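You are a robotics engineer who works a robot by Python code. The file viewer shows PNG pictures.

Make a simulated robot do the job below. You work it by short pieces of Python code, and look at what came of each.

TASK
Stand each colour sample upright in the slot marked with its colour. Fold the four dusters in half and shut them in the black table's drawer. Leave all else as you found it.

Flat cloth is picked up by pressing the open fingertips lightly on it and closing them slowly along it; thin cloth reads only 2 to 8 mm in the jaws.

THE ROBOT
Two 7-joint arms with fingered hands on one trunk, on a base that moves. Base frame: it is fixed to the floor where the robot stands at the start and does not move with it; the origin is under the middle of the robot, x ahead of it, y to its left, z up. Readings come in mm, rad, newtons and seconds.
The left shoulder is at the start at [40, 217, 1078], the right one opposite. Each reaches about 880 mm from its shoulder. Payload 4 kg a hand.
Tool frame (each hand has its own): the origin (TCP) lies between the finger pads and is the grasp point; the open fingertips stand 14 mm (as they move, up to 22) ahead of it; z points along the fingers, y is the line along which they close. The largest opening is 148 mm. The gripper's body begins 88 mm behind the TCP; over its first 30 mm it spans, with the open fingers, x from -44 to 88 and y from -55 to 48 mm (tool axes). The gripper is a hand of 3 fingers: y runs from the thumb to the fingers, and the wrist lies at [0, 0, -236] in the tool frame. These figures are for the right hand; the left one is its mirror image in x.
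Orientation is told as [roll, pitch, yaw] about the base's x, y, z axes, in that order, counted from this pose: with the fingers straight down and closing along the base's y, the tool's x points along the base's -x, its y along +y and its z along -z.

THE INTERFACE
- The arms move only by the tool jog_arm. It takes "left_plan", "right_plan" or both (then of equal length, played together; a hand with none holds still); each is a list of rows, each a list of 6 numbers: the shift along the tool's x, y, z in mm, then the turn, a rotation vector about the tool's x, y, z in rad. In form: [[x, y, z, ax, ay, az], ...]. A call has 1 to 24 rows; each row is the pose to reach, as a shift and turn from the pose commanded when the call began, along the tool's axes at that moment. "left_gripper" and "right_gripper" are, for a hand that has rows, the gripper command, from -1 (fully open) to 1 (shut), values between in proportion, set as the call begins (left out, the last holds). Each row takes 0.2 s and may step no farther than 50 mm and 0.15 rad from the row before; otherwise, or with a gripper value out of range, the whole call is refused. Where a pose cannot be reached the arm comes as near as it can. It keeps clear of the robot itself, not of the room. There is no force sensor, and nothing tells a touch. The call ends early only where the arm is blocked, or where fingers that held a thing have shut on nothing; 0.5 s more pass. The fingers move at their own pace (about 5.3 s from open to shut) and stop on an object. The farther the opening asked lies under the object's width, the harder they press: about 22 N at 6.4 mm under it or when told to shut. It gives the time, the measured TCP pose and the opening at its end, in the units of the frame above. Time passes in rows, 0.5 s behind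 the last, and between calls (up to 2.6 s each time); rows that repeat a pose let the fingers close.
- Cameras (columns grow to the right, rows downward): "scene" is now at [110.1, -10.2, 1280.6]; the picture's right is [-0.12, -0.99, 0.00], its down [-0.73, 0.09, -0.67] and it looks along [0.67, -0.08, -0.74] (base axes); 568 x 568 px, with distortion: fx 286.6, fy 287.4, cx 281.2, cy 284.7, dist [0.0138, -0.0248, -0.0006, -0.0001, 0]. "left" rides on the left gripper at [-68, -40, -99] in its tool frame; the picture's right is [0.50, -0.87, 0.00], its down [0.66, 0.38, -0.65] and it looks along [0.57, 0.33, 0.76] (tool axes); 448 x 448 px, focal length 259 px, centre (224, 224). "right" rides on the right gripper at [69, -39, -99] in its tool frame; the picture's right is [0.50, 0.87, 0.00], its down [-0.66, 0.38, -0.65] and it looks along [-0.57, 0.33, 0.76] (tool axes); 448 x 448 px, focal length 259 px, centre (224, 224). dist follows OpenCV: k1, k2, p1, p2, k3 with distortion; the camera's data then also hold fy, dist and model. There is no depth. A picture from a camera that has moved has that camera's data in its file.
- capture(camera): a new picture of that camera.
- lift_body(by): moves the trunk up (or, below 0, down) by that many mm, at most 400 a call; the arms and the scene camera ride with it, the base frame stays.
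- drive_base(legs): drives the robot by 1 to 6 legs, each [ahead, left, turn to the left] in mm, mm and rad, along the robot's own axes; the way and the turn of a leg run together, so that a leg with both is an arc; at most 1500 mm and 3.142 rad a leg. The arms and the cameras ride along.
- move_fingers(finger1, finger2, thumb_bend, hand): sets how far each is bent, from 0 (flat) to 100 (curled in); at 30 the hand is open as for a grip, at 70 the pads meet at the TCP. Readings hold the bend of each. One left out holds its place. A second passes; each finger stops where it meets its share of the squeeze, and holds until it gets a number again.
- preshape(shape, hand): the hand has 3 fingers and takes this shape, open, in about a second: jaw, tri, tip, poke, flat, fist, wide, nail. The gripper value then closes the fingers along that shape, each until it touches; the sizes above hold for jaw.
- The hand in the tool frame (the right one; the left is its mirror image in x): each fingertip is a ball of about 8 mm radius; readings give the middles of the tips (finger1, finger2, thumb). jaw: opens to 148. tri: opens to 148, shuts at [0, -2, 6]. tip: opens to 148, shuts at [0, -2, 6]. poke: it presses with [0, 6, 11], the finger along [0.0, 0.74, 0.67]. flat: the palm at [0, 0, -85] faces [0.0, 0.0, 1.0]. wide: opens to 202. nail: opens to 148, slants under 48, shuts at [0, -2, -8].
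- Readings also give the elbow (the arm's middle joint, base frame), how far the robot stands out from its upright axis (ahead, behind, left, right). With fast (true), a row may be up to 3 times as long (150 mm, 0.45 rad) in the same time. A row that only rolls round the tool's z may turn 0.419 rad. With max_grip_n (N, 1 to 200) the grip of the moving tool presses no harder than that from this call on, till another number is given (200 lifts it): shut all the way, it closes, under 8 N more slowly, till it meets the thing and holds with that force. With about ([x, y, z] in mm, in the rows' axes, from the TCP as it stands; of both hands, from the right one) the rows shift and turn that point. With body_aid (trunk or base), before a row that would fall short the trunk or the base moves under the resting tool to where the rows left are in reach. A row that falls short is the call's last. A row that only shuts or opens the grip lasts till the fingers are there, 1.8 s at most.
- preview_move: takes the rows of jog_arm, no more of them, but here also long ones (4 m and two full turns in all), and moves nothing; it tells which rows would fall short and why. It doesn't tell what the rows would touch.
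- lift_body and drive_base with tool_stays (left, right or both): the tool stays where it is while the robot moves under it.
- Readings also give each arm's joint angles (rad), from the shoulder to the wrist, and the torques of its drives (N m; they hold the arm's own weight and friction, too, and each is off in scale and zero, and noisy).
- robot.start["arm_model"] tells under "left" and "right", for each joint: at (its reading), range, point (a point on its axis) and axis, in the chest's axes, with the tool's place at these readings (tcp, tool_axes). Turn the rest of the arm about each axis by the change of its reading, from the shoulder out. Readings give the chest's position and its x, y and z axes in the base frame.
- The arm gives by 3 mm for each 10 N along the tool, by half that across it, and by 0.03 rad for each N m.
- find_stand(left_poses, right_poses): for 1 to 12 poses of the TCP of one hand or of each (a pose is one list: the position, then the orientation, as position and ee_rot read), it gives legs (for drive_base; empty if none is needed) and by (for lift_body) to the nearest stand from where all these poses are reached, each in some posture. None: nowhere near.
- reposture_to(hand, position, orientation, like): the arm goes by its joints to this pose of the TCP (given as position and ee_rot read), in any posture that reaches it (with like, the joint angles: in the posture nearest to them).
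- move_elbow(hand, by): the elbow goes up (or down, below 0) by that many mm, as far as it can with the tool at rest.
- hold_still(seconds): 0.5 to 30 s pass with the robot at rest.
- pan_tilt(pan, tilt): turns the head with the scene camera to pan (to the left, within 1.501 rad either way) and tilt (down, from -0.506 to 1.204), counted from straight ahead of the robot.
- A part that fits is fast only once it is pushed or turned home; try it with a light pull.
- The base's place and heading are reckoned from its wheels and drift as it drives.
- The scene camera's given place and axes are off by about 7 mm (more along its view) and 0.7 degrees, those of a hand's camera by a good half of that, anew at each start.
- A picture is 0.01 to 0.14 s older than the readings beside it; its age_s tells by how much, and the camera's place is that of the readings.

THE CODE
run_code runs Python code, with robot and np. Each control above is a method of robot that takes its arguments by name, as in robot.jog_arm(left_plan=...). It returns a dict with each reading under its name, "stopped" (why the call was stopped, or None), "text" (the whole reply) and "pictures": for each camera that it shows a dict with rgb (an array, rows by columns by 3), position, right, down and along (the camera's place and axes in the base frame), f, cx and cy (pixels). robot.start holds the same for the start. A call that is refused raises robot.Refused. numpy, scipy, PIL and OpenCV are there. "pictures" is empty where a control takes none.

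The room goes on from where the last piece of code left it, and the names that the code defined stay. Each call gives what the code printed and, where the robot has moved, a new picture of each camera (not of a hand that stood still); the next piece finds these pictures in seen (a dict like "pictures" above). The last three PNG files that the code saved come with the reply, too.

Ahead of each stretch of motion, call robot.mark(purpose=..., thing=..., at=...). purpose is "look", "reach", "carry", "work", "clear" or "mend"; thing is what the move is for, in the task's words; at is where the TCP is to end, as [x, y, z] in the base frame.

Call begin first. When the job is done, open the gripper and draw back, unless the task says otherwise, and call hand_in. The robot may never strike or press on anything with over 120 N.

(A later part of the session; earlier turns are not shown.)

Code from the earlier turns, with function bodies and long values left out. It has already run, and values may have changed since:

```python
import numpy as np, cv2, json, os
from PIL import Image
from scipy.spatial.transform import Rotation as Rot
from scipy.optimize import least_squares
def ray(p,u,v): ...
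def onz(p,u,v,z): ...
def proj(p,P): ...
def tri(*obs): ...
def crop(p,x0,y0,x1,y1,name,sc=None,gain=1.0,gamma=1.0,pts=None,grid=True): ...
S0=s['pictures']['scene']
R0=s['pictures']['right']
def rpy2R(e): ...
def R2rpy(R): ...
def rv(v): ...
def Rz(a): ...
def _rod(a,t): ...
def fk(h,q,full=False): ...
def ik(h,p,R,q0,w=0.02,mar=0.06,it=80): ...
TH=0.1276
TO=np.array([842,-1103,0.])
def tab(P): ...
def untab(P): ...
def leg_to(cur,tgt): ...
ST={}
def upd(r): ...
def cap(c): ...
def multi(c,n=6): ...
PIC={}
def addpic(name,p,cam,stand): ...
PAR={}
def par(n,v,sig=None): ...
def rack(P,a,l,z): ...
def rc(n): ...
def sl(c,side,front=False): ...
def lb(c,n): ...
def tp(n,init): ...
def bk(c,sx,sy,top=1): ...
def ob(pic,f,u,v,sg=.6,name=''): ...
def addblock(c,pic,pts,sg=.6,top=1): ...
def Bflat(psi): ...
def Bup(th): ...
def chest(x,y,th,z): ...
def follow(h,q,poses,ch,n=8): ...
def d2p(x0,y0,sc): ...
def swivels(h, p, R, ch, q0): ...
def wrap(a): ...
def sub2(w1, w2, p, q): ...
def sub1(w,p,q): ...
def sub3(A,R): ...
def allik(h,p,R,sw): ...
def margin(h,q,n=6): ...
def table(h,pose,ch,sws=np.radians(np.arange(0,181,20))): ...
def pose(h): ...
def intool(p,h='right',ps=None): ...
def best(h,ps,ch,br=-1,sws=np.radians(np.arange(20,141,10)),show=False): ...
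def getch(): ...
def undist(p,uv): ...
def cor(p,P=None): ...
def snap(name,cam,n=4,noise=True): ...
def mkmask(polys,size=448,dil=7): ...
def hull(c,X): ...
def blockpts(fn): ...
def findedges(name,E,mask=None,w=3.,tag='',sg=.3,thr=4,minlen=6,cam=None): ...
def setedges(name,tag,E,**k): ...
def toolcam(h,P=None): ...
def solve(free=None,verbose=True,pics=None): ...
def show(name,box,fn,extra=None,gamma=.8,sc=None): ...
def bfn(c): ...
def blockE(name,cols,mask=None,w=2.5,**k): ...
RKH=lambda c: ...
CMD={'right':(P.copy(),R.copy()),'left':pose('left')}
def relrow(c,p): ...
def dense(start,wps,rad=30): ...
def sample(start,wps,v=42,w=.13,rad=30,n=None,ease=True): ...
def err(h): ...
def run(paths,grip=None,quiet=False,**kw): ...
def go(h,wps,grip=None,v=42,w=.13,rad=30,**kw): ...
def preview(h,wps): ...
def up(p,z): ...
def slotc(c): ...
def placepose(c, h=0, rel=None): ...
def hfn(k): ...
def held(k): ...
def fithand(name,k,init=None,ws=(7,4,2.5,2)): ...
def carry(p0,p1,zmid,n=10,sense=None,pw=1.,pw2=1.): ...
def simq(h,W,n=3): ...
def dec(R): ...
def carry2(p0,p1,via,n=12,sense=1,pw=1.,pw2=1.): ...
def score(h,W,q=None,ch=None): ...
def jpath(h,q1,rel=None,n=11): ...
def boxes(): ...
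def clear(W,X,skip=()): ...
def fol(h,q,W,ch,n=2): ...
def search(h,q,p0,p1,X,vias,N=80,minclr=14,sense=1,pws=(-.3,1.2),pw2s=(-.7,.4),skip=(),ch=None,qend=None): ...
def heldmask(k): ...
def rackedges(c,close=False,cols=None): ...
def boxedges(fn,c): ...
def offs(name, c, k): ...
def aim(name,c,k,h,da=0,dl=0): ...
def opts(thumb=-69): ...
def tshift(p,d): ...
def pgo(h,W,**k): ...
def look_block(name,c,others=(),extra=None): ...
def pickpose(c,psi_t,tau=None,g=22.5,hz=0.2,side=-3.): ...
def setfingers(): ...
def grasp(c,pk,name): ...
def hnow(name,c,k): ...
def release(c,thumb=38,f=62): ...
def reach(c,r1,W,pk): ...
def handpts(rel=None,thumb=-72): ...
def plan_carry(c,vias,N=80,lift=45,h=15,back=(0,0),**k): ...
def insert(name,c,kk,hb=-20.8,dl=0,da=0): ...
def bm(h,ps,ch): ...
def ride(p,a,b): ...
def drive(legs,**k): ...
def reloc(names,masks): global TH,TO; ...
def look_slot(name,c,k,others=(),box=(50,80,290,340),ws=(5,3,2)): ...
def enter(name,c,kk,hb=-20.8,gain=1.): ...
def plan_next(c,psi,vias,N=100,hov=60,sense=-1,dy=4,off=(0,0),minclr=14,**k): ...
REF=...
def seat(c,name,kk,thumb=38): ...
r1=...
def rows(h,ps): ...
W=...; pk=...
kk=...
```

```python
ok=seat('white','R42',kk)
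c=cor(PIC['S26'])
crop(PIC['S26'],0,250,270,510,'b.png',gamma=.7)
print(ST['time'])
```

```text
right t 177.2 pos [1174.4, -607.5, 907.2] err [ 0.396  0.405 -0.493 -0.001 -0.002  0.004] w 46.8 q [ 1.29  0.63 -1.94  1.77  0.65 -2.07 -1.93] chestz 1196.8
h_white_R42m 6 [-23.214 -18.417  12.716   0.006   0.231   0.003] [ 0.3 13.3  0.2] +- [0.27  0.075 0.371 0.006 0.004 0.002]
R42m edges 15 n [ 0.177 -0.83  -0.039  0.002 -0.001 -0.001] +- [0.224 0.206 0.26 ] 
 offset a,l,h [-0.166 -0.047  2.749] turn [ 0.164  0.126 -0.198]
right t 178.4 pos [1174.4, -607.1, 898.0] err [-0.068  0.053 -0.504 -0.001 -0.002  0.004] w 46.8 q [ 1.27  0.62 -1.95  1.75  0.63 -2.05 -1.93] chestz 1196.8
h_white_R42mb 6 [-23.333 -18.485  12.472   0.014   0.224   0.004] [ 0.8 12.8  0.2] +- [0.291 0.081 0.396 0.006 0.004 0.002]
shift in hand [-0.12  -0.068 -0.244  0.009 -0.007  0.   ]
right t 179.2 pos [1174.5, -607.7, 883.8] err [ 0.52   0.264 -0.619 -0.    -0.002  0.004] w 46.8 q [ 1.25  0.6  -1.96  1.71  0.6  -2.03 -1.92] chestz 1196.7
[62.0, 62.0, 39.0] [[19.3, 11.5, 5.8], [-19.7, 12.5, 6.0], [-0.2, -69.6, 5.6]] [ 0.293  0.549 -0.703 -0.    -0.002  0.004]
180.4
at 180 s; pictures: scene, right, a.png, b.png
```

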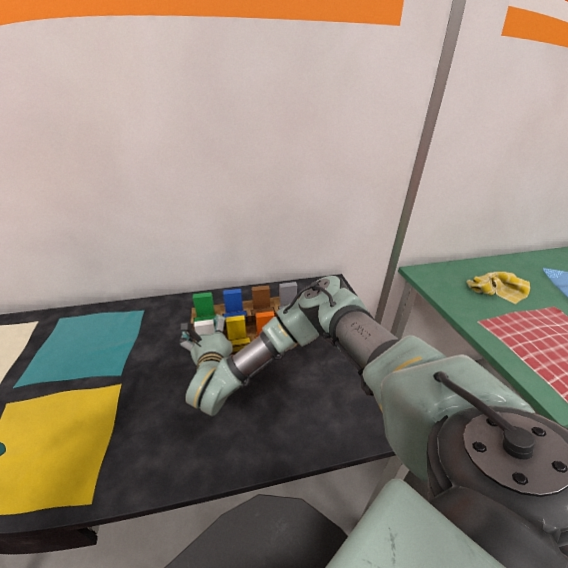

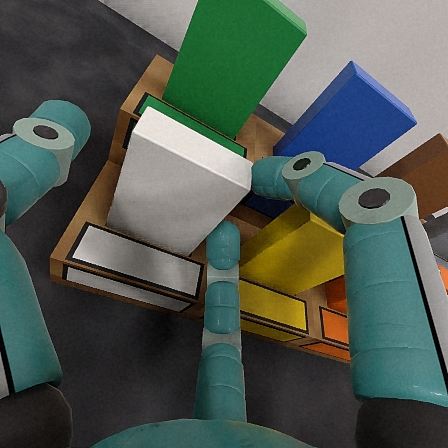

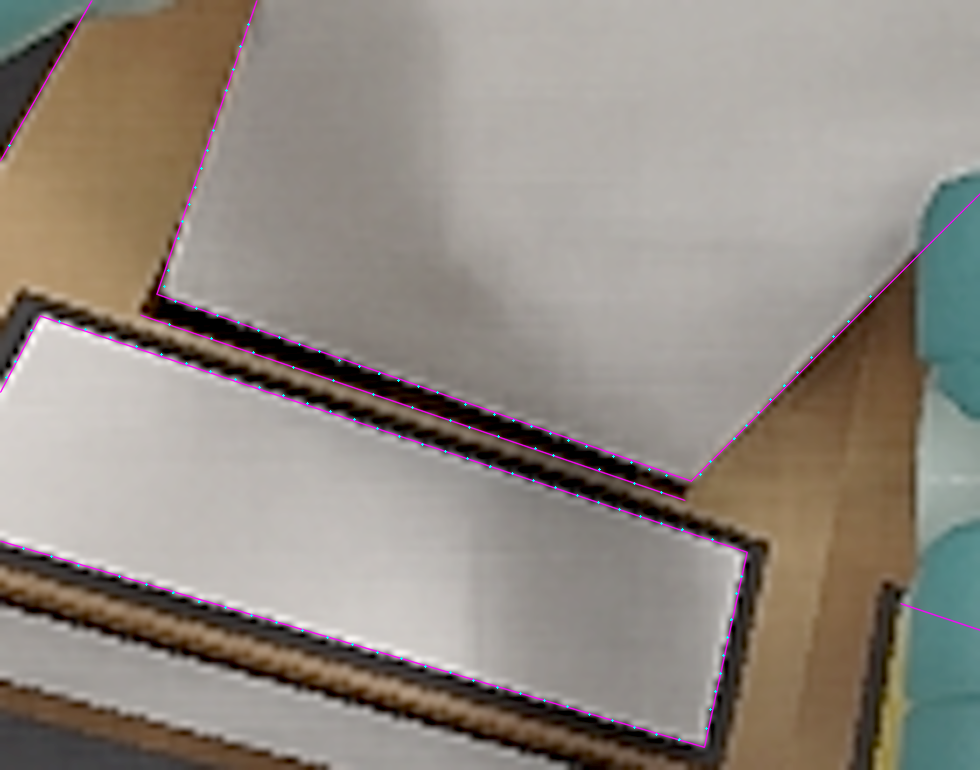

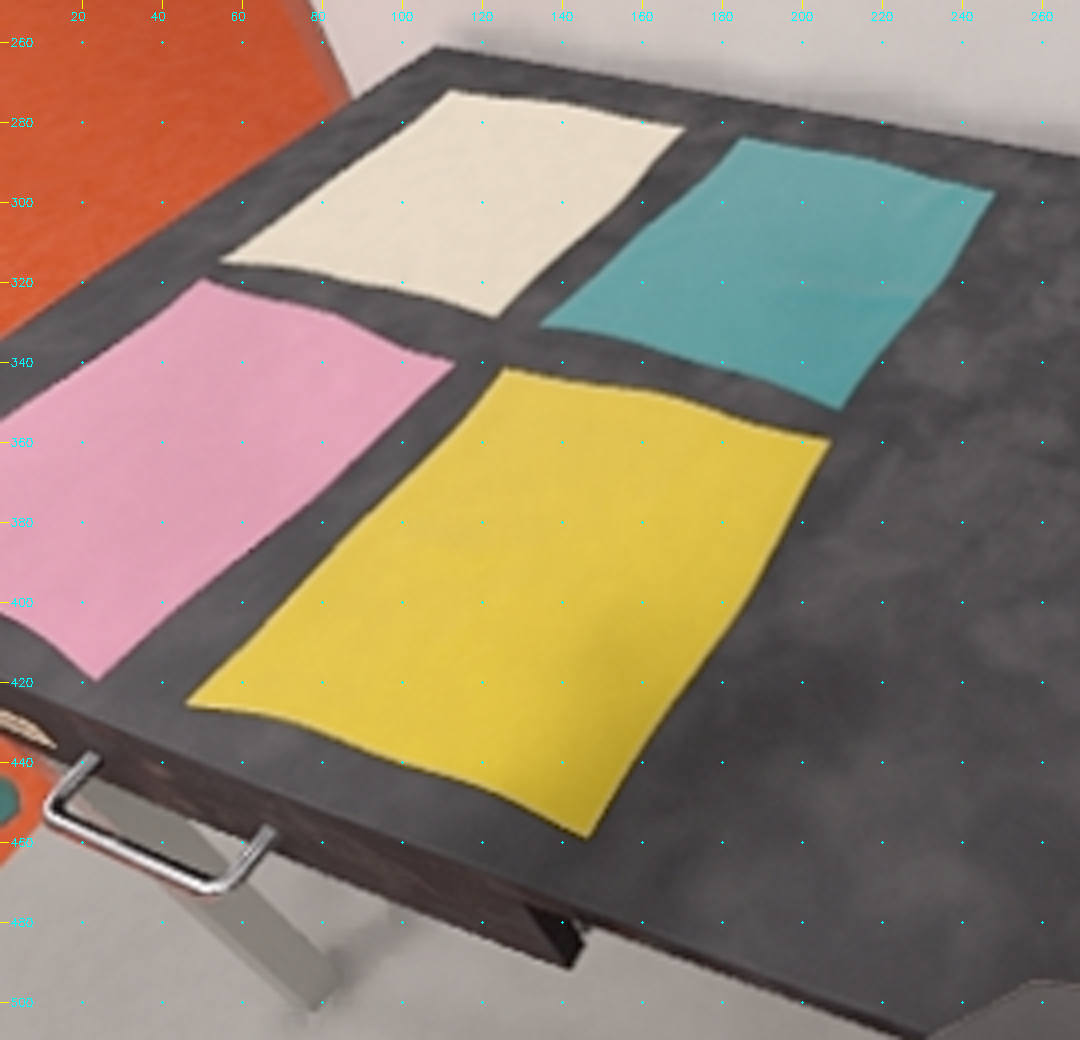

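```python
c=cor(PIC['S26']);g=d2p(0,250,4);zt=PAR['zt'][0]
D26=dict(cream=[(218,261),(497,318),(686,128),(449,90)],teal=[(538,326),(841,411),(996,192),(742,137)],pink=[None,(97,682),(457,364),(203,279)],yellow=[(186,704),(588,839),(832,441),(504,367)])
c0=cor(S0)
for n,ps in D26.items():
    P=np.array([tab(onz(c,*g(*a),zt+2) if a else onz(c0,194,241.3,zt+2)) for a in ps]);print(n,P[:,:2].round().tolist(),np.linalg.norm(P-np.roll(P,-1,0),axis=1).round())
print('table BL',tab(onz(c,*g(437,45),zt)),'left edge',tab(onz(c,*g(0,338),zt)))
cR0=cor(R0);cL3=cor(PIC['L3']);cL=cor(dict(seen['left'],cam='left',stand=REF)) if 'left' in seen else None
for n,obs in dict(hLbase=[(c0,277.5,259),(cR0,193,335),(c,*g(95,760))],hRbase=[(c0,321,251),(cR0,100,319),(c,*g(270,833))],hL=[(c0,279,265),(cR0,197,323),(c,*g(50,812))],hR=[(c0,325,258.5),(cR0,104,306),(c,*g(222,889))],dBL=[(c0,215.5,280),(cR0,284,329)],dTL=[(c0,211,254.5),(cR0,293,384.5)]).items():
    X,e=tri(*obs);print(n,tab(X),e)
for z in(680,690):print('dBR',tab(onz(c,*g(571,970),z)))
print('leg FL',tab(onz(c0,225,377,0)),tab(onz(cR0,265,176,0)),'legs back',tab(onz(cR0,215,262,0)),tab(onz(cR0,252,281,0)),tab(onz(c0,172,289,0)),tab(onz(c0,213,291,0)))
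print(tab([*ST['robot x, y, heading'][:2],0]),np.degrees(ST['robot x, y, heading'][2]-TH),tab(pose('left')[0]))
```

```text
cream [[352.0, 1256.0], [360.0, 991.0], [624.0, 998.0], [616.0, 1261.0]] [265. 264. 264. 265.]
teal [[362.0, 955.0], [349.0, 694.0], [613.0, 680.0], [626.0, 939.0]] [261. 264. 260. 264.]
pink [[66.0, 1267.0], [49.0, 1007.0], [312.0, 986.0], [331.0, 1249.0]] [260. 264. 264. 266.]
yellow [[55.0, 946.0], [59.0, 686.0], [323.0, 688.0], [319.0, 950.0]] [260. 264. 263. 264.]
table BL [ 687.878 1340.654  800.211] left edge [ 235.314 1344.892  800.211]
hLbase [  32.322 1046.913  721.622] [array([-0.2, -0.5]), array([-0.3, -1.2]), array([-0.5,  0. ])]
hRbase [ 33.196 906.592 722.985] [array([ 1.6, -0.8]), array([ 3.9, -1.3]), array([ 0.2, -0.5])]
hL [   2.676 1046.375  719.262] [array([1. , 0.8]), array([1.3, 1. ]), array([ 0.6, -1. ])]
hR [  0.069 907.561 721.371] [array([ 1.1, -0.7]), array([ 3.2, -0.2]), array([0.4, 0.3])]
dBL [  39.197 1234.018  672.734] [array([ 0. , -0.2]), array([ 0.2, -0.2])]
dTL [  36.601 1229.692  772.594] [array([-0. ,  0.1]), array([-0.1,  0.1])]
dBR [ 33.455 717.286 680.   ]
dBR [ 31.337 712.401 690.   ]
leg FL [  68.174 1299.65     0.   ] [  66.186 1293.514    0.   ] legs back [ 638.854 1294.318    0.   ] [ 712.901 1553.536    0.   ] [ 702.955 1543.565    0.   ] [ 626.011 1306.111    0.   ]
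[-311.505  391.906    0.   ] 30.183637644851455 [  29.751  815.726 1010.2  ]
at 180 s; pictures: none, as the robot has not moved
```

```python
def ori(psi_deg,tilt_deg=0):
    # tool x toward psi (table axes), then leaned so that the fingers point away from the robot by tilt
    return Rz(TH)@rv([0,-np.radians(tilt_deg),0])@Bflat(np.radians(psi_deg))
def opts_ik(h,ps,ch,br,minz=850):
    c,C=ch;p=C.T@(ps[0]-c);R=C.T@ps[1];b=(-1,None,None)
    for sw in np.radians(np.arange(10,151,10)):
        for q,e in allik(h,p,R,sw):
            if np.sign(q[5])==br and (C@e+c)[2]>minz and abs(e[1])>230 and q[1]<1.6:
                m=min(margin(h,q,7),q[3]-.3)
                if m>b[0]:b=(round(float(m),2),round(np.degrees(sw)),q.round(1).tolist())
    return b
def stand(a,l,phi=0,z=1150):
    p=untab([a,l,0]);return chest(p[0],p[1],TH+np.radians(phi),z)
for h,br,ls in(('right',-1,(830,1110,1230)),('left',1,(700,830))):
  for l in ls:
    for a in(-460,-700):
        ch=stand(a,l)
        for psi,tl in((90,45),(270,65)):
            print(h,a,l,psi,tl,[opts_ik(h,(untab([x,977,721]),ori(psi,tl)),ch,br) for x in(5,-195)])
ch=stand(-455,820,z=1130)
for h,br,dl in(('right',-1,-105),('left',1,105)):
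    for psi in(0,90,180,270):
        print(h,psi,[opts_ik(h,(untab([a,820+dl,z]),ori(psi)),ch,br) for a,z in((190,815),(0,850),(-110,700))])
```

```text
right -460 830 90 45 [(-1, None, None), (-1, None, None)]
right -460 830 270 65 [(-1, None, None), (-1, None, None)]
right -700 830 90 45 [(-1, None, None), (-1, None, None)]
right -700 830 270 65 [(-1, None, None), (-1, None, None)]
right -460 1110 90 45 [(0.41, 50, [0.4, 0.5, -1.0, 2.1, 0.4, -1.7, 1.7]), (0.05, 40, [0.3, 0.6, -1.6, 2.5, 0.3, -2.3, 2.3])]
right -460 1110 270 65 [(0.5, 60, [0.4, 0.6, -1.3, 2.0, -0.2, -1.6, -1.2]), (0.04, 40, [0.5, 0.5, -2.2, 2.2, 0.4, -2.8, -0.0])]
right -700 1110 90 45 [(0.76, 80, [1.0, 0.4, -1.5, 1.2, 0.6, -1.0, 1.5]), (0.52, 100, [1.1, 0.6, -2.0, 2.0, 0.6, -1.6, 2.4])]
right -700 1110 270 65 [(0.77, 80, [0.9, 0.4, -1.5, 1.2, -0.0, -1.0, -1.2]), (0.59, 90, [0.9, 0.6, -1.9, 1.9, 0.1, -1.8, -0.7])]
right -460 1230 90 45 [(0.38, 60, [0.1, 0.7, -0.7, 2.1, 0.5, -1.4, 1.3]), (0.01, 150, [0.9, 0.9, -2.4, 2.5, 0.2, -2.1, 2.8])]
right -460 1230 270 65 [(0.47, 60, [-0.1, 0.7, -0.6, 2.0, -0.3, -1.0, -1.7]), (0.23, 150, [-0.3, 1.0, -1.2, 2.3, -0.7, -1.5, -1.0])]
right -700 1230 90 45 [(0.91, 90, [1.1, 0.6, -1.5, 1.2, 0.7, -0.8, 1.4]), (0.49, 110, [1.2, 0.9, -2.0, 2.0, 0.4, -1.3, 2.2])]
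right -700 1230 270 65 [(0.94, 70, [0.7, 0.5, -1.1, 1.2, -0.1, -0.7, -1.6]), (0.56, 110, [0.9, 0.9, -1.9, 2.0, -0.1, -1.5, -0.7])]
left -460 700 90 45 [(0.16, 120, [1.2, 0.9, -2.2, 2.1, 2.7, 1.3, -1.6]), (0.03, 70, [-0.8, 0.5, -0.1, 2.5, 2.8, 1.1, -2.9])]
left -460 700 270 65 [(0.48, 120, [0.9, 0.9, -2.1, 2.0, 2.1, 1.5, 1.6]), (0.25, 100, [-0.9, 0.4, -0.1, 2.3, 2.3, 0.4, 0.9])]
left -700 700 90 45 [(0.06, 110, [1.3, 0.6, -1.9, 1.2, -2.8, 0.6, -1.9]), (0.09, 130, [1.4, 0.8, -2.4, 2.0, 2.8, 1.2, -1.3])]
left -700 700 270 65 [(0.28, 120, [1.2, 0.6, -2.1, 1.2, 2.6, 0.8, 2.1]), (0.57, 110, [0.8, 0.9, -1.8, 1.9, 2.2, 1.4, 1.6])]
left -460 830 90 45 [(0.32, 60, [0.5, 0.6, -1.2, 2.1, 2.5, 1.7, -2.4]), (0.03, 70, [0.7, 0.6, -2.1, 2.5, 1.6, 2.7, -2.4])]
left -460 830 270 65 [(0.49, 60, [0.3, 0.6, -1.3, 2.0, 2.1, 1.5, 1.0]), (0.25, 30, [0.4, 0.6, -2.0, 2.3, 1.2, 2.4, 0.8])]
left -700 830 90 45 [(0.06, 130, [1.4, 0.2, -2.4, 1.2, -2.8, 0.7, -1.4]), (0.25, 50, [0.4, 0.5, -0.9, 2.0, 2.6, 1.6, -2.6])]
left -700 830 270 65 [(0.29, 50, [0.6, 0.3, -0.9, 1.2, 2.6, 0.8, 1.0]), (0.58, 90, [0.8, 0.6, -1.8, 1.9, 2.2, 1.7, 1.4])]
right 0 [(0.37, 110, [1.6, 0.1, -1.9, 0.8, 2.3, -1.6, 2.6]), (0.46, 70, [1.2, 0.5, -1.2, 1.9, 2.2, -2.3, -2.5]), (0.41, 110, [1.4, 0.4, -2.1, 2.1, 1.5, -1.3, -2.5])]
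right 90 [(0.46, 70, [1.3, 0.1, -1.2, 0.8, 1.8, -1.9, 1.2]), (0.63, 80, [1.3, 0.5, -1.4, 1.9, 2.1, -2.1, 2.1]), (0.41, 110, [1.4, 0.4, -2.1, 2.1, 1.5, -1.3, 2.2])]
right 180 [(0.46, 70, [1.3, 0.1, -1.2, 0.8, 1.8, -1.9, -0.4]), (0.63, 80, [1.3, 0.5, -1.4, 1.9, 2.1, -2.1, 0.5]), (0.41, 110, [1.4, 0.4, -2.1, 2.1, 1.5, -1.3, 0.6])]
right 270 [(0.46, 70, [1.3, 0.1, -1.2, 0.8, 1.8, -1.9, -1.9]), (0.63, 80, [1.3, 0.5, -1.4, 1.9, 2.1, -2.1, -1.1]), (0.41, 110, [1.4, 0.4, -2.1, 2.1, 1.5, -1.3, -1.0])]
left 0 [(0.46, 80, [1.4, 0.1, -1.4, 0.8, -2.4, 1.8, 1.6]), (0.61, 90, [1.5, 0.5, -1.6, 1.9, -2.2, 1.8, 2.4]), (0.26, 90, [1.2, 0.5, -1.8, 2.1, -2.6, 1.7, 2.7])]
left 90 [(0.0, 110, [1.6, 0.1, -1.9, 0.8, -1.8, 1.6, -3.0]), (0.63, 100, [1.6, 0.5, -1.8, 1.9, -2.1, 1.6, -2.3]), (0.41, 110, [1.4, 0.4, -2.1, 2.1, -2.4, 1.3, -1.7])]
left 180 [(0.46, 80, [1.4, 0.1, -1.4, 0.8, -2.4, 1.8, -1.5]), (0.63, 100, [1.6, 0.5, -1.8, 1.9, -2.1, 1.6, -0.7]), (0.41, 110, [1.4, 0.4, -2.1, 2.1, -2.4, 1.3, -0.1])]
left 270 [(0.46, 80, [1.4, 0.1, -1.4, 0.8, -2.4, 1.8, 0.0]), (0.63, 100, [1.6, 0.5, -1.8, 1.9, -2.1, 1.6, 0.9]), (0.41, 110, [1.4, 0.4, -2.1, 2.1, -2.4, 1.3, 1.4])]
at 180 s; pictures: none, as the robot has not moved
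```

```python
A_=np.array(ST['robot x, y, heading']);pD=untab([-700,1115,0]);D_=np.array([pD[0],pD[1],TH])
hvD=(untab([-110,977,930]),ori(270,78));hA=ride(hvD,D_,A_);print(tab(hA[0]))
p0=CMD['right'];r1=tshift(p0,[0,5,0]);r2=tshift(p0,[6,5,-45]);X=opts(-70)
W=[r2,(untab([300,500,910]),r2[1]@rv(Rot.from_matrix(r2[1].T@hA[1]).as_rotvec()*.25)),hA]
S=sample(r1,W,w=.145,rad=14);print(clear(S,X),len(S),score('right',S))
leg=leg_to(A_,D_);print(leg)
def along(A_,leg,n=12):
    out=[]
    for t in np.linspace(0,1,n):
        th=leg[2]*t+1e-9;V=np.array([[np.sin(th),-(1-np.cos(th))],[1-np.cos(th),np.sin(th)]])/th*t;xy=A_[:2]+Rz(A_[2])[:2,:2]@V@leg[:2];out.append(np.r_[xy,A_[2]+th])
    return out
print(clear([ride(hA,A_,b) for b in along(A_,leg)],X),[tab([*b[:2],0])[:2].round().tolist() for b in along(A_,leg,6)])
r=preview('right',W)
```

```text
[267.884 569.253 930.   ]
(12.7, 'in white', 0, 0) 13 {'err': np.float64(0.1), 'q2max': np.float64(0.63), 'marg': np.float64(0.45), 'q6': (np.float64(-2.29), np.float64(-1.73)), 'end': array([ 0.99,  0.63, -1.61,  2.05,  0.14, -1.73, -0.96]), 'elbz': 1026}
[-189.0039110409004, 808.6230036111857, -0.5268038571315647]
(99.1, 'table', 2, 6) [[-312.0, 392.0], [-419.0, 518.0], [-512.0, 656.0], [-591.0, 802.0], [-654.0, 956.0], [-700.0, 1115.0]]
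every row is in reach
right fingertips at the last pose, as now bent (base frame): [[1051.0, -520.0, 917.0], [1027.0, -488.0, 917.0], [1053.0, -494.0, 996.0]]
at 180 s; pictures: scene
```

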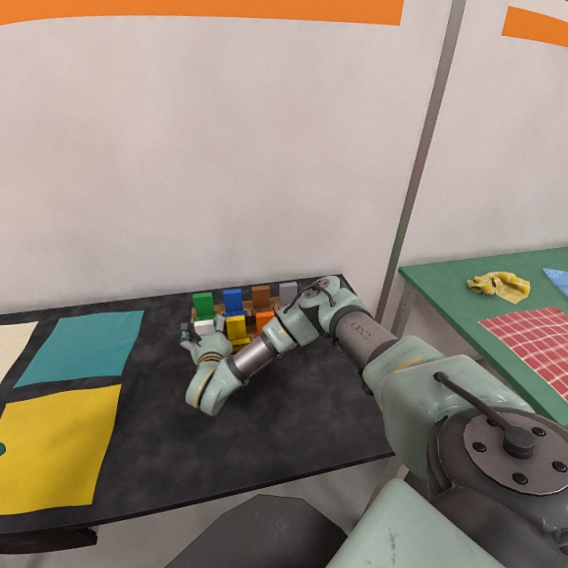

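```python
robot.mark(purpose='clear',thing='white colour sample',at=hA[0].round().tolist())
run({'right':[r1]+S})
S43=snap('S43','scene',noise=False);crop(S43,180,270,330,380,'a.png',grid=False)
robot.mark(purpose='reach',thing='drawer handle',at=untab([5,977,721]).round().tolist())
drive([leg]);print(D_)
upd(robot.pan_tilt(pan=-0.1,tilt=0.85))
REF=5
S44=snap('S44','scene',noise=False);R44=snap('R44','right',noise=False);L44=snap('L44','left',noise=False)
```

```text
right t 183.8 pos [1036.9, -506.5, 930.6] err [-0.074 -0.478 -0.637 -0.     0.001 -0.002] w 67.9 q [ 0.99  0.63 -1.6   2.06  0.14 -1.75 -0.96] chestz 1198.3
robot [25.5, -101.0, 0.125] t 188.3
[  8.485 -86.653   0.126]
at 190 s; pictures: scene, right, left, a.png
```

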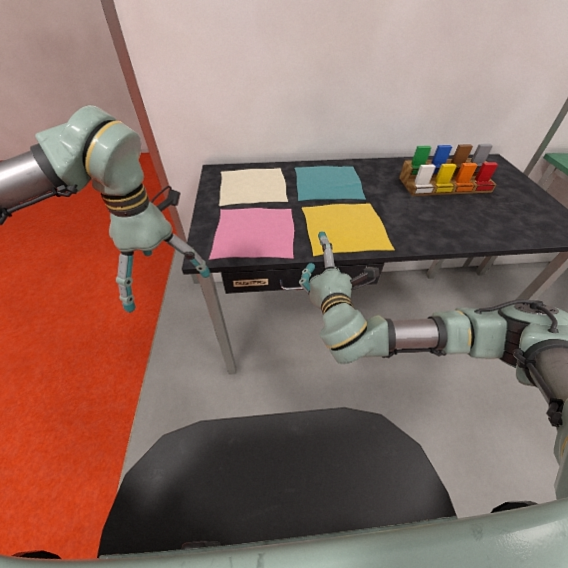

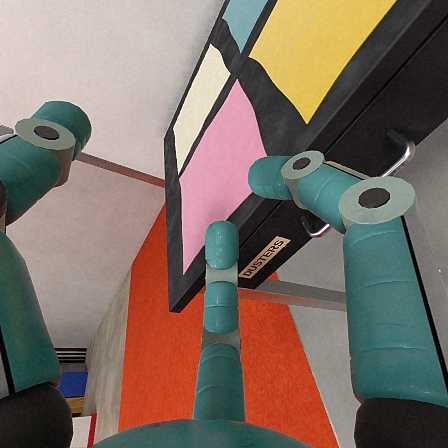

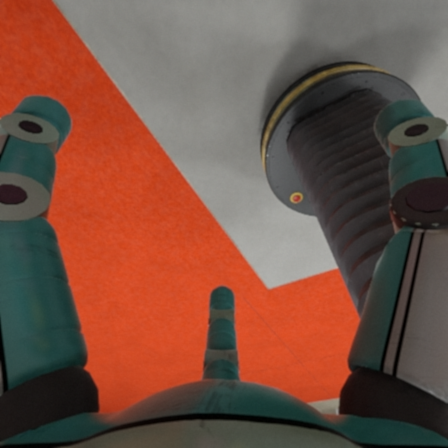

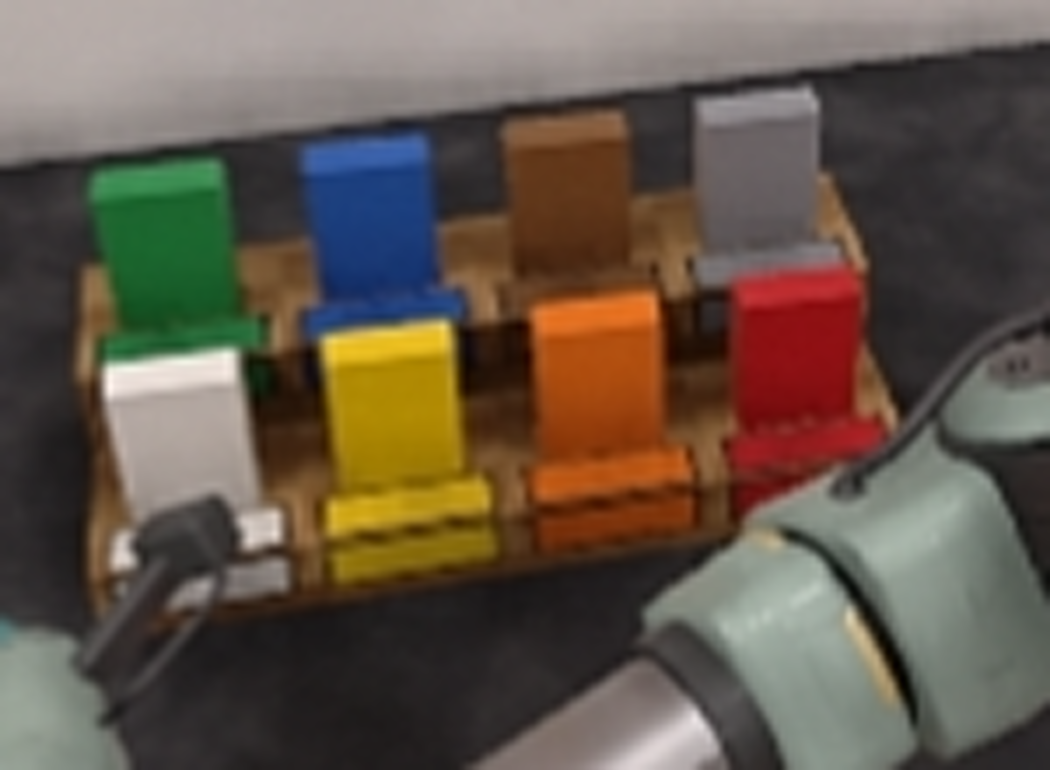

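```python
def ortho(p,fn,a=(-250,700),l=(620,1380),z=None,sc=1.3,gamma=.8,marks=None,step=50):
    c=cor(p);z=PAR['zt'][0]+2 if z is None else z
    A=np.arange(a[1],a[0],-1/sc);L=np.arange(l[1],l[0],-1/sc);G=np.stack(np.broadcast_arrays(A[:,None],L[None,:],z),-1).reshape(-1,3)@Rz(TH).T+TO
    U=proj(c,G).reshape(len(A),len(L),2).astype(np.float32);bad=((G-c['position'])@c['along']<10).reshape(len(A),len(L));U[bad]=-10
    im=cv2.remap(p['rgb'],U[...,0],U[...,1],cv2.INTER_CUBIC);raw=im.copy()
    if fn:
        im=np.ascontiguousarray((255*(im/255.)**gamma).astype(np.uint8));f=lambda x,y:(int(round((l[1]-y)*sc)),int(round((a[1]-x)*sc)))
        for x in range(-(-int(a[0])//step)*step,int(a[1]),step):
            cv2.putText(im,str(x),(2,f(x,0)[1]+4),0,.4,(0,255,255),1)
            for y in range(-(-int(l[0])//step)*step,int(l[1]),step): cv2.circle(im,f(x,y),1,(0,255,255),-1)
        for y in range(-(-int(l[0])//step)*step,int(l[1]),step): cv2.putText(im,str(y),(f(0,y)[0]-14,12),0,.4,(0,255,255),1)
        for m in marks if marks is not None else []: cv2.drawMarker(im,f(m[0],m[1]),(255,0,0),cv2.MARKER_CROSS,10,1)
        Image.fromarray(im).save(fn)
    return raw,A,L
def seg(im,name):
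    h=cv2.cvtColor(im,cv2.COLOR_RGB2HSV).astype(int);H,S_,V=h[...,0]*2,h[...,1],h[...,2]
    m={'pink':(H>305)&(H<355)&(S_>50)&(V>90),'yellow':(H>38)&(H<62)&(S_>115)&(V>90),'cream':(H>15)&(H<60)&(S_>18)&(S_<90)&(V>140),'teal':(H>170)&(H<200)&(S_>45)&(V>85)}[name]
    m=cv2.morphologyEx(m.astype(np.uint8),cv2.MORPH_OPEN,np.ones((3,3),np.uint8));n,lab,st,_=cv2.connectedComponentsWithStats(m)
    return lab==1+st[1:,4].argmax() if n>1 else m>0
def corners(p,name,**k):
    im,A,L=ortho(p,None,**k);i,j=np.nonzero(seg(im,name));X=np.c_[A[i],L[j]];return np.array([X[(X@d).argmax()] for d in([-1,1],[-1,-1],[1,-1],[1,1])])
CL0={n:corners(PIC['S26'],n,a=(20,680)) for n in('pink','yellow','cream','teal')};print(CL0)
par('tb',[TO[0],TO[1],TH]);PAR['tb']=np.array([TO[0],TO[1],TH])
TE=dict(f=35.,b=688.,l=1343.,r=-45.)
def tpt(a,l,z=0): return lambda P:Rz(P['tb'][2])@np.array([a,l,0.])+[P['tb'][0],P['tb'][1],P['zt'][0]+z]
ortho(S44,'a.png',a=(-50,720),l=(-100,1400),sc=.8,marks=np.vstack(list(CL0.values())+[[[35,1343],[688,1343],[688,-45],[35,-45]]]),step=100)
ortho(R44,'b.png',a=(-50,720),l=(620,1400),sc=1.2,marks=np.vstack(list(CL0.values())+[[[35,1343],[688,1343]]]))
for n in CL0: print(n,(corners(S44,n,a=(20,680))-CL0[n]).round().tolist(),(corners(R44,n,a=(20,680))-CL0[n]).round().tolist())
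crop(R44,280,120,430,260,'c.png',gamma=.7)
```

```text
{'pink': array([[ 176.923, 1260.   ],
       [  50.   , 1006.154],
       [ 313.077,  989.231],
       [ 332.308, 1250.   ]]), 'yellow': array([[ 57.692, 947.692],
       [ 60.769, 686.923],
       [323.077, 690.   ],
       [318.462, 950.   ]]), 'cream': array([[ 356.154, 1253.846],
       [ 363.077,  993.077],
       [ 623.077, 1002.308],
       [ 615.385, 1257.692]]), 'teal': array([[365.385, 954.615],
       [351.538, 696.154],
       [612.308, 683.077],
       [624.615, 936.923]])}
pink [[-103.0, -2.0], [8.0, -7.0], [8.0, -11.0], [11.0, -15.0]] [[-95.0, 0.0], [42.0, -8.0], [12.0, -9.0], [14.0, -9.0]]
yellow [[2.0, -10.0], [3.0, -4.0], [7.0, -8.0], [10.0, -17.0]] [[5.0, -12.0], [11.0, 135.0], [1.0, 162.0], [-1.0, -15.0]]
cream [[6.0, -14.0], [4.0, -8.0], [8.0, -10.0], [8.0, -14.0]] [[8.0, -19.0], [6.0, -9.0], [13.0, -7.0], [14.0, -19.0]]
teal [[2.0, -11.0], [3.0, -7.0], [6.0, -9.0], [7.0, -14.0]] [[5.0, -12.0], [23.0, 162.0], [8.0, 203.0], [-5.0, -14.0]]
at 190 s; pictures: a.png, b.png, c.png
```

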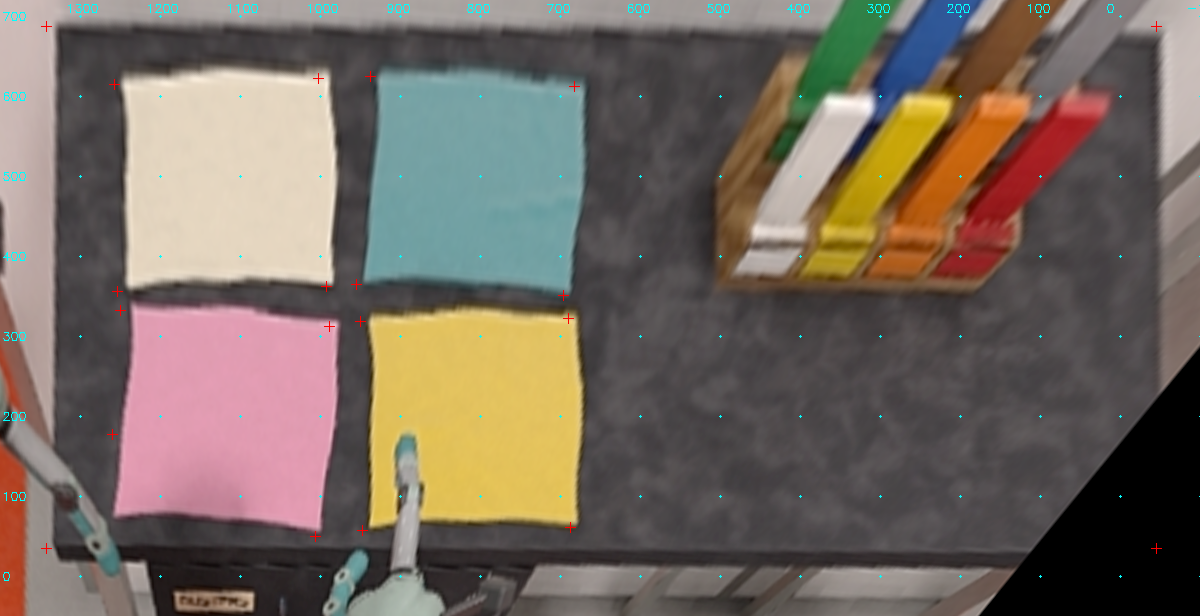

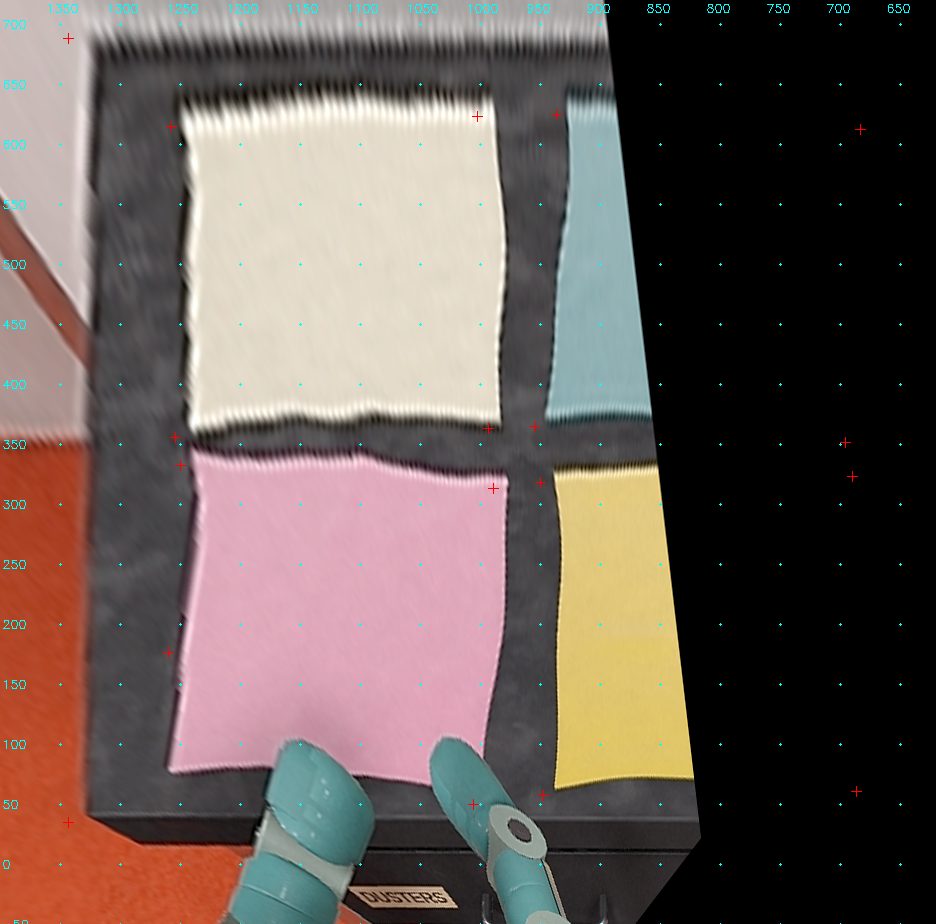

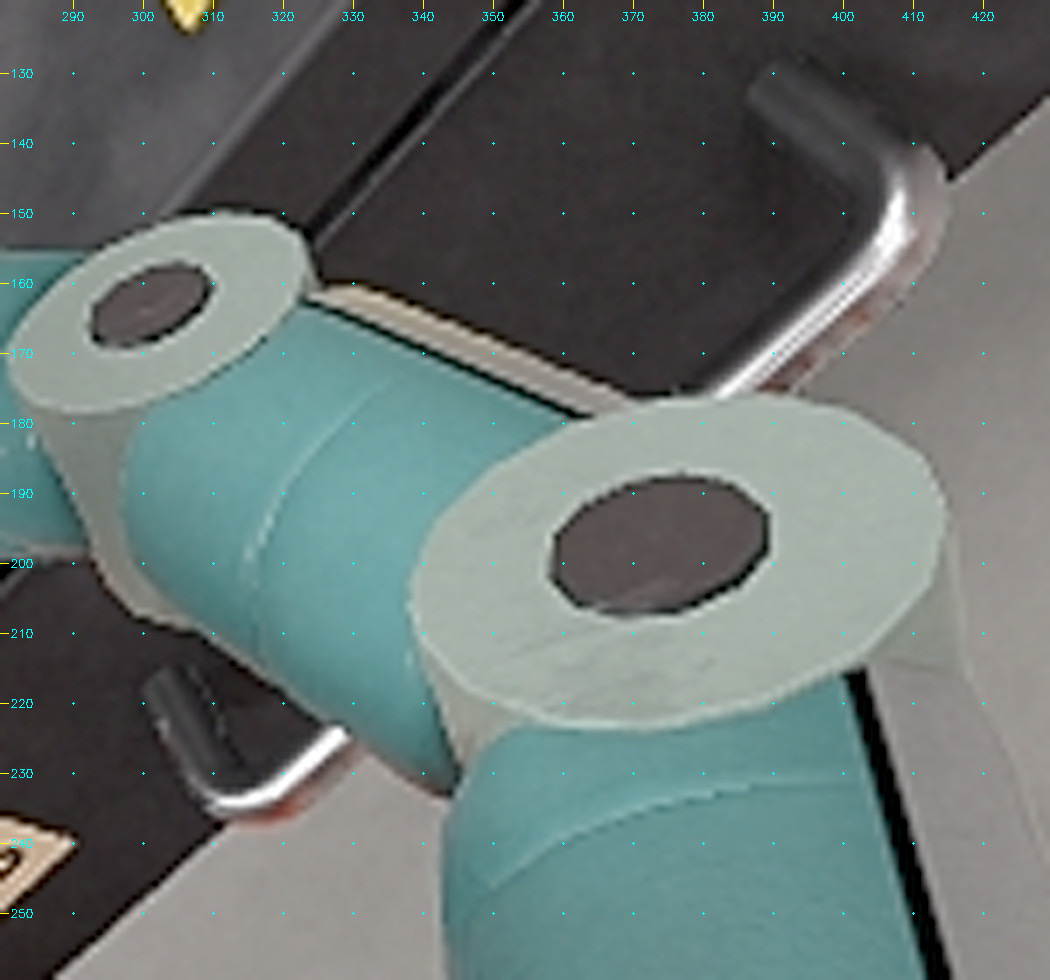

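```python
def shift_table(da,dl,dth=0,about=(35,977)):
    global TO,TH
    P=untab([about[0]+da,about[1]+dl,0]);TH+=dth;TO=P-Rz(TH)@[about[0],about[1],0]
c=cor(R44)
def ona(c,u,v,a):
    o,d=ray(c,u,v);o=tab(o);d=d@Rz(TH);return o+d*(a-o[0])/d[0]
print('edge',[tab(onz(c,*p,zt)) for p in[(329,120.5),(305,147.5)]])
crop(R44,160,0,448,330,'a.png',gamma=.55)
cs=cor(S44);im=S44['rgb'].astype(float).mean(2)
print([ (u,im[255:275,u].round().astype(int).tolist()) for u in (230,)],[ (u,im[245:265,u].round().astype(int).tolist()) for u in (450,)])
```

```text
edge [array([ 39.781, 921.195, 800.211]), array([ 41.767, 954.803, 800.211])]
[(230, [149, 132, 68, 37, 38, 36, 36, 36, 36, 38, 41, 38, 17, 18, 18, 19, 16, 12, 20, 16])] [(450, [48, 49, 51, 50, 48, 49, 51, 58, 54, 32, 32, 32, 29, 53, 104, 98, 94, 94, 91, 88])]
at 190 s; pictures: a.png
```

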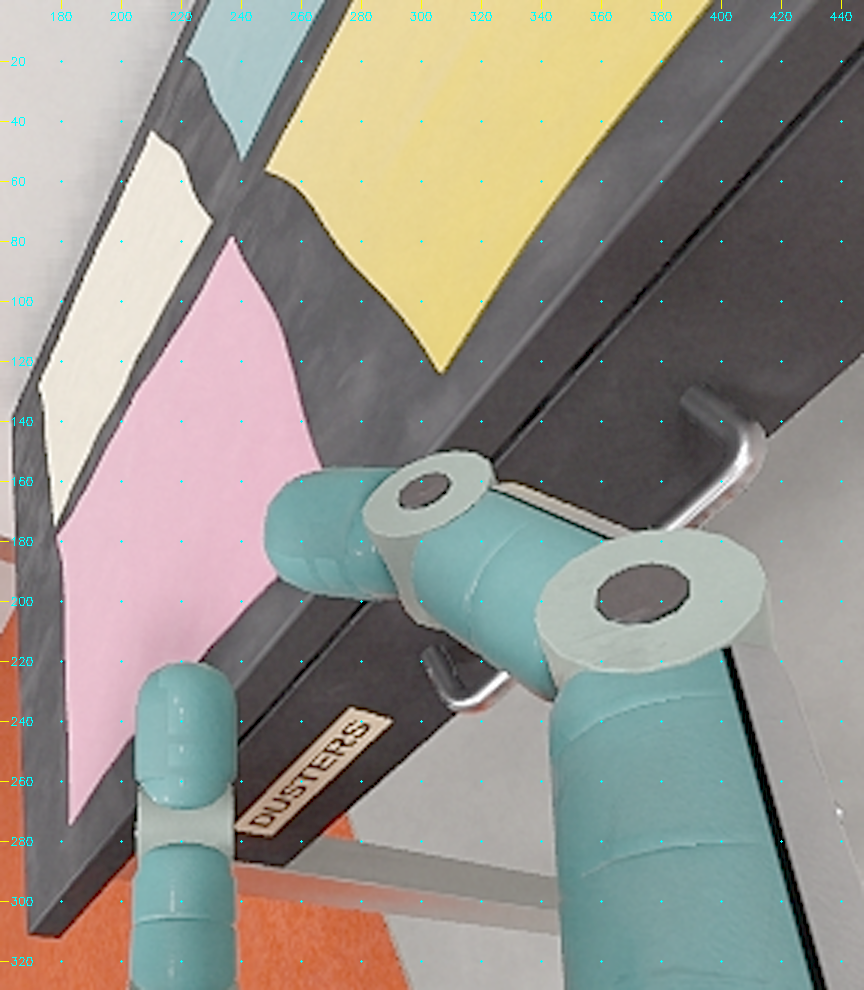

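```python
print([tab(onz(c,*p,zt)).round(1) for p in[(430,2),(329,120.5),(169.5,311)]],[tab(onz(cs,*p,zt)).round(1) for p in[(230,266.4),(450,253.5)]])
shift_table(4,-11,0.002)
for a_ in(33,35): print(a_,ona(c,390,132,a_),ona(c,303.3,217,a_))
print([tab(onz(c,*p,721)).round(1) for p in[(412,151),(396,167),(312,236.5),(324,228.5)]])
print('robot',tab([*ST['robot x, y, heading'][:2],0]),ST['robot x, y, heading'][2]-TH)
```

```text
[array([ 37.6, 818.5, 800.2]), array([ 39.8, 921.2, 800.2]), array([  42.1, 1329.7,  800.2])] [array([  39.9, 1191.9,  800.2]), array([ 34. , 512.1, 800.2])]
33 [ 33.    909.595 728.332] [  33.    1044.387  729.585]
35 [ 35.    909.614 726.042] [  35.    1045.611  727.307]
[array([  1.8, 910.9, 721. ]), array([  0.3, 930.1, 721. ]), array([   6.3, 1051.6,  721. ]), array([   3.1, 1031.7,  721. ])]
robot [-688.746 1111.185    0.   ] -0.003196142868435281
at 190 s; pictures: none, as the robot has not moved
```

```python
shift_table(0,0,-0.0107)
def lift(by,**k):
    e={h:(pose(h),CMD[h]) for h in CMD};r=upd(robot.lift_body(by=by,**k))
    for h,(m,c_) in e.items():
        P,R=pose(h);CMD[h]=(P+R@m[1].T@(c_[0]-m[0]),R@m[1].T@c_[1])
    print('chest',ST['chest position'],'t',ST['time'])
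def gv(r): return float(np.clip(1-2*(2*(r-8))/148,-1,1))
CMD['right']=pose('right');CMD['left']=pose('left')
Rh=ori(270,78);bar=untab([3,977,723]);hp=(bar-Rh@[0,-3,-7],Rh)
lift(-80)
W=[(untab([-85,977,770]),Rh),tshift(hp,[0,0,-48])]
pgo('right',W,grip=gv(34),rad=25)
R45=snap('R45','right',noise=False);crop(R45,150,60,400,330,'a.png',gamma=.6);print(ST['right_fingertips'],ST['right_shape'])
```

```text
chest [28.5, -104.0, 1119.3] t 191.5
right t 193.0 pos [687.9, -149.6, 727.8] err [-0.407  0.812 -0.021  0.002  0.005 -0.001] w 50.9 q [ 0.93  0.44 -1.73  1.48 -0.14 -1.4  -0.78] chestz 1118.8
[[29.8, 17.1, 5.8], [-29.9, 15.9, 6.7], [0.6, -33.5, 5.9]] jaw
at 193 s; pictures: scene, right, left, a.png
```

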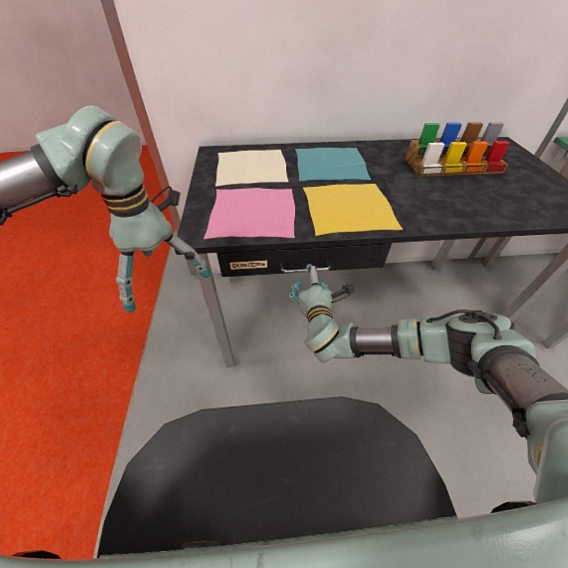

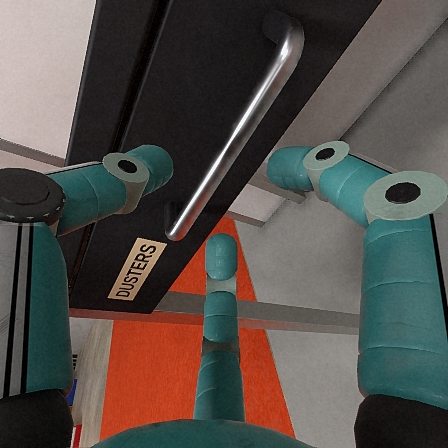

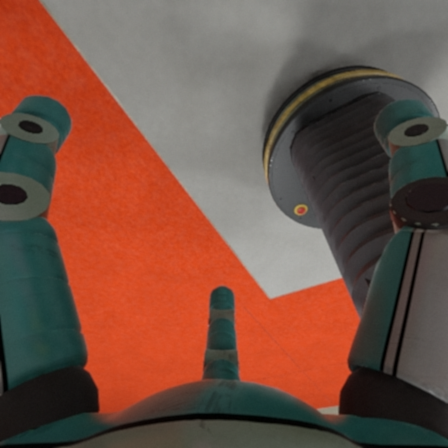

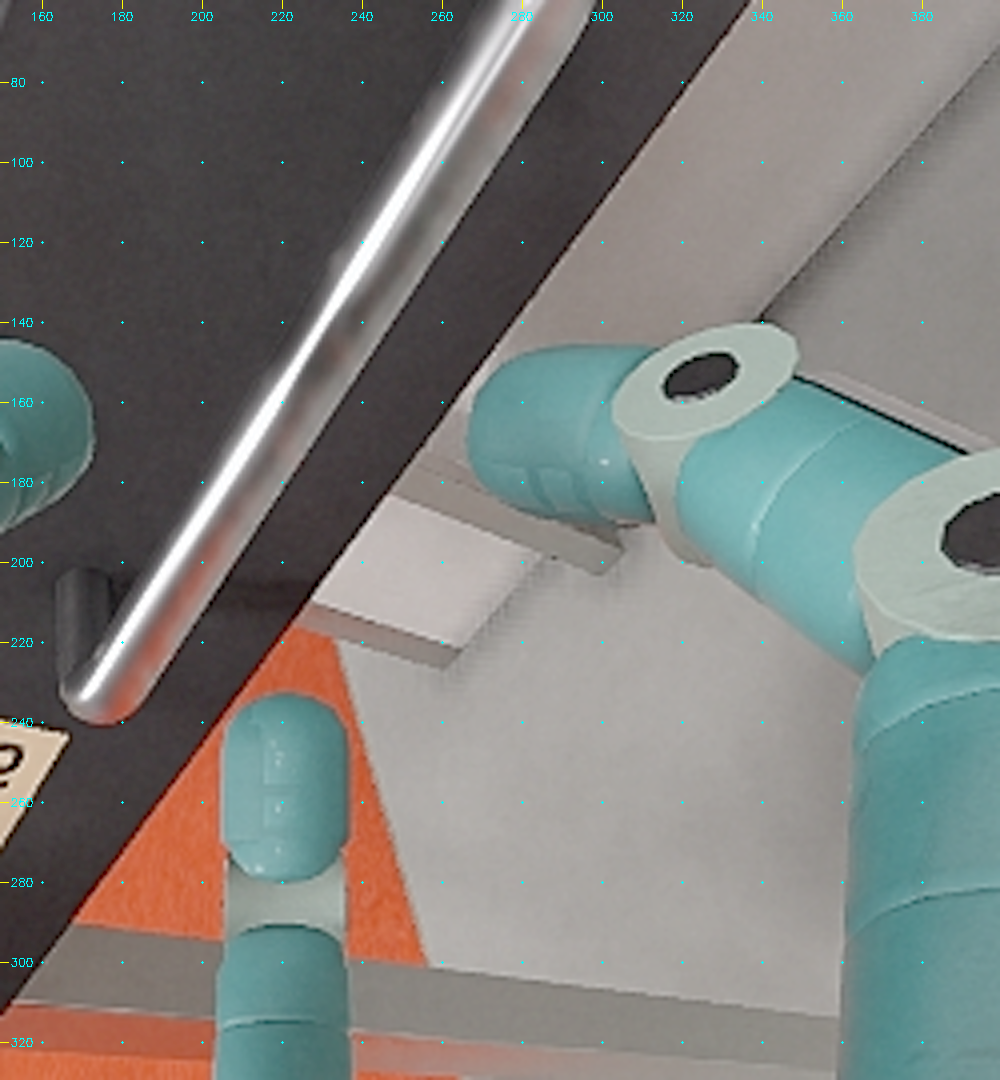

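```python
c5=cor(R45)
def linefit(obs):
    def f(x):
        o=[]
        for cc,u,v in obs:
            O,d=ray(cc,u,v);O=tab(O);d=d@Rz(TH);n=np.cross(d,[0,1,0]);n/=np.linalg.norm(n);o.append(n@(O-[x[0],0,x[1]]))
        return o
    r=least_squares(f,[0,720]);return r.x,r.fun
print(linefit([(c,395.5,167.5),(c,324,228.5),(c5,286.5,60),(c5,196,200)]))
print('posts',tri((c,303.3,217),(c5,170.5,204))[0]-0, tab(tri((c,303.3,217),(c5,170.5,204))[0]),tab(tri((c,390,132),(c5,272,22))[0]))
print('drawer bottom edge',linefit([(c,440,123),(c,416,144),(c,300,247),(c5,337,60),(c5,227,210)]))
print('bar dia',np.linalg.norm(ona(c5,274,60,3)-ona(c5,292,72,3)))
```

```text
(array([  1.866, 720.625]), array([-0.71 ,  0.726, -0.616,  0.599]))
posts [757.522 -69.365 720.544] [  40.63  1048.928  720.544] [ 40.727 909.363 720.261]
drawer bottom edge (array([ 43.125, 670.415]), array([-0.187,  0.07 ,  0.12 ,  0.315, -0.319]))
bar dia 11.036511039722276
at 193 s; pictures: none, as the robot has not moved
```

```python
bar=untab([1.9,979,720.6]);hp=(bar-Rh@[0,-3.5,-7],Rh)
robot.mark(purpose='reach',thing='drawer handle',at=hp[0].round().tolist())
go('right',[tshift(hp,[0,0,-25]),hp],v=20,rad=10)
run({'right':[hp]},grip={'right':1})
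print(ST['right_fingertips'],ST['right_bend'],ST['right_joint torques'])
```

```text
right t 194.3 pos [733.7, -142.7, 714.6] err [ 0.109  1.022  0.582  0.002  0.003 -0.003] w 51.4 q [ 0.97  0.36 -1.75  1.24 -0.19 -1.22 -0.75] chestz 1118.8
right t 197.1 pos [736.3, -142.1, 714.2] err [-0.182  0.862  3.26  -0.     0.005 -0.003] w 4.8 q [ 0.97  0.35 -1.75  1.23 -0.19 -1.22 -0.75] chestz 1118.8
[[4.5, 1.4, 4.9], [-5.1, 1.4, 3.9], [0.2, -10.2, 4.0]] [71.0, 71.0, 68.0] [17.76, 0.39, 4.84, 3.34, -0.75, -0.87, 0.14]
at 197 s; pictures: scene, right
```

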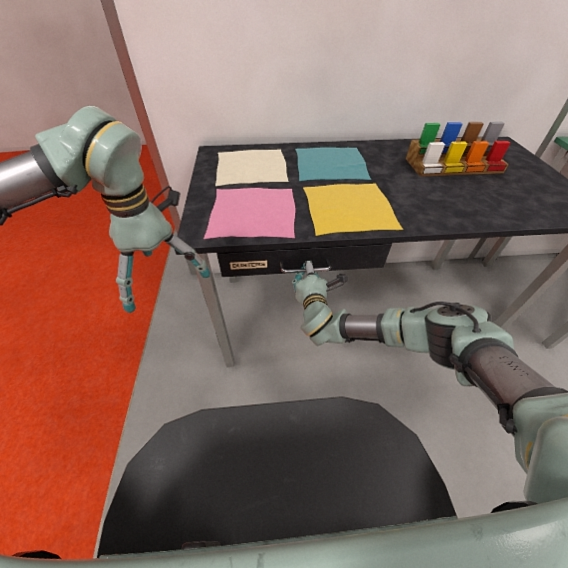

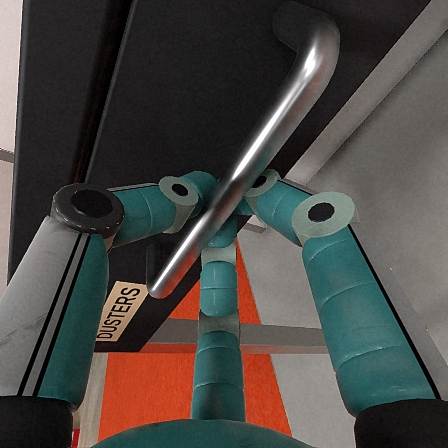

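```python
def ash(p,da=0,dl=0,dz=0): return (p[0]+Rz(TH)@[da,dl,dz],p[1])
robot.mark(purpose='work',thing='drawer',at=ash(hp,-205)[0].round().tolist())
run({'right':[ash(hp,-d) for d in(4,10,17,25)]});e=err('right');print(ST['right_fingertips'],ST['right_joint torques'])
if e[2]<9 and ST['right_grip_width']<16 and not ST['stopped']:
    go('right',[ash(hp,-205)],v=26);print(ST['right_fingertips'],ST['right_joint torques'])
```

```text
right t 198.4 pos [716.1, -144.6, 714.6] err [-0.067 -0.495  7.721 -0.     0.007 -0.001] w 4.3 q [ 0.96  0.39 -1.76  1.33 -0.17 -1.31 -0.75] chestz 1118.9
[[4.5, 1.4, 4.9], [-5.2, 1.7, 5.3], [0.2, -10.2, 4.0]] [13.47, 1.05, 3.73, 5.66, -0.79, -1.13, 0.27]
right t 200.6 pos [538.4, -166.1, 714.7] err [ 0.454 -0.802  8.683  0.002  0.007 -0.003] w 4.3 q [ 0.67  0.55 -1.71  1.89 -0.2  -1.81 -0.76] chestz 1118.8
[[4.5, 1.4, 4.9], [-5.2, 1.7, 5.3], [0.2, -10.2, 4.0]] [7.03, 2.11, 1.25, 8.03, -0.89, -1.14, 0.27]
at 201 s; pictures: scene, right
```

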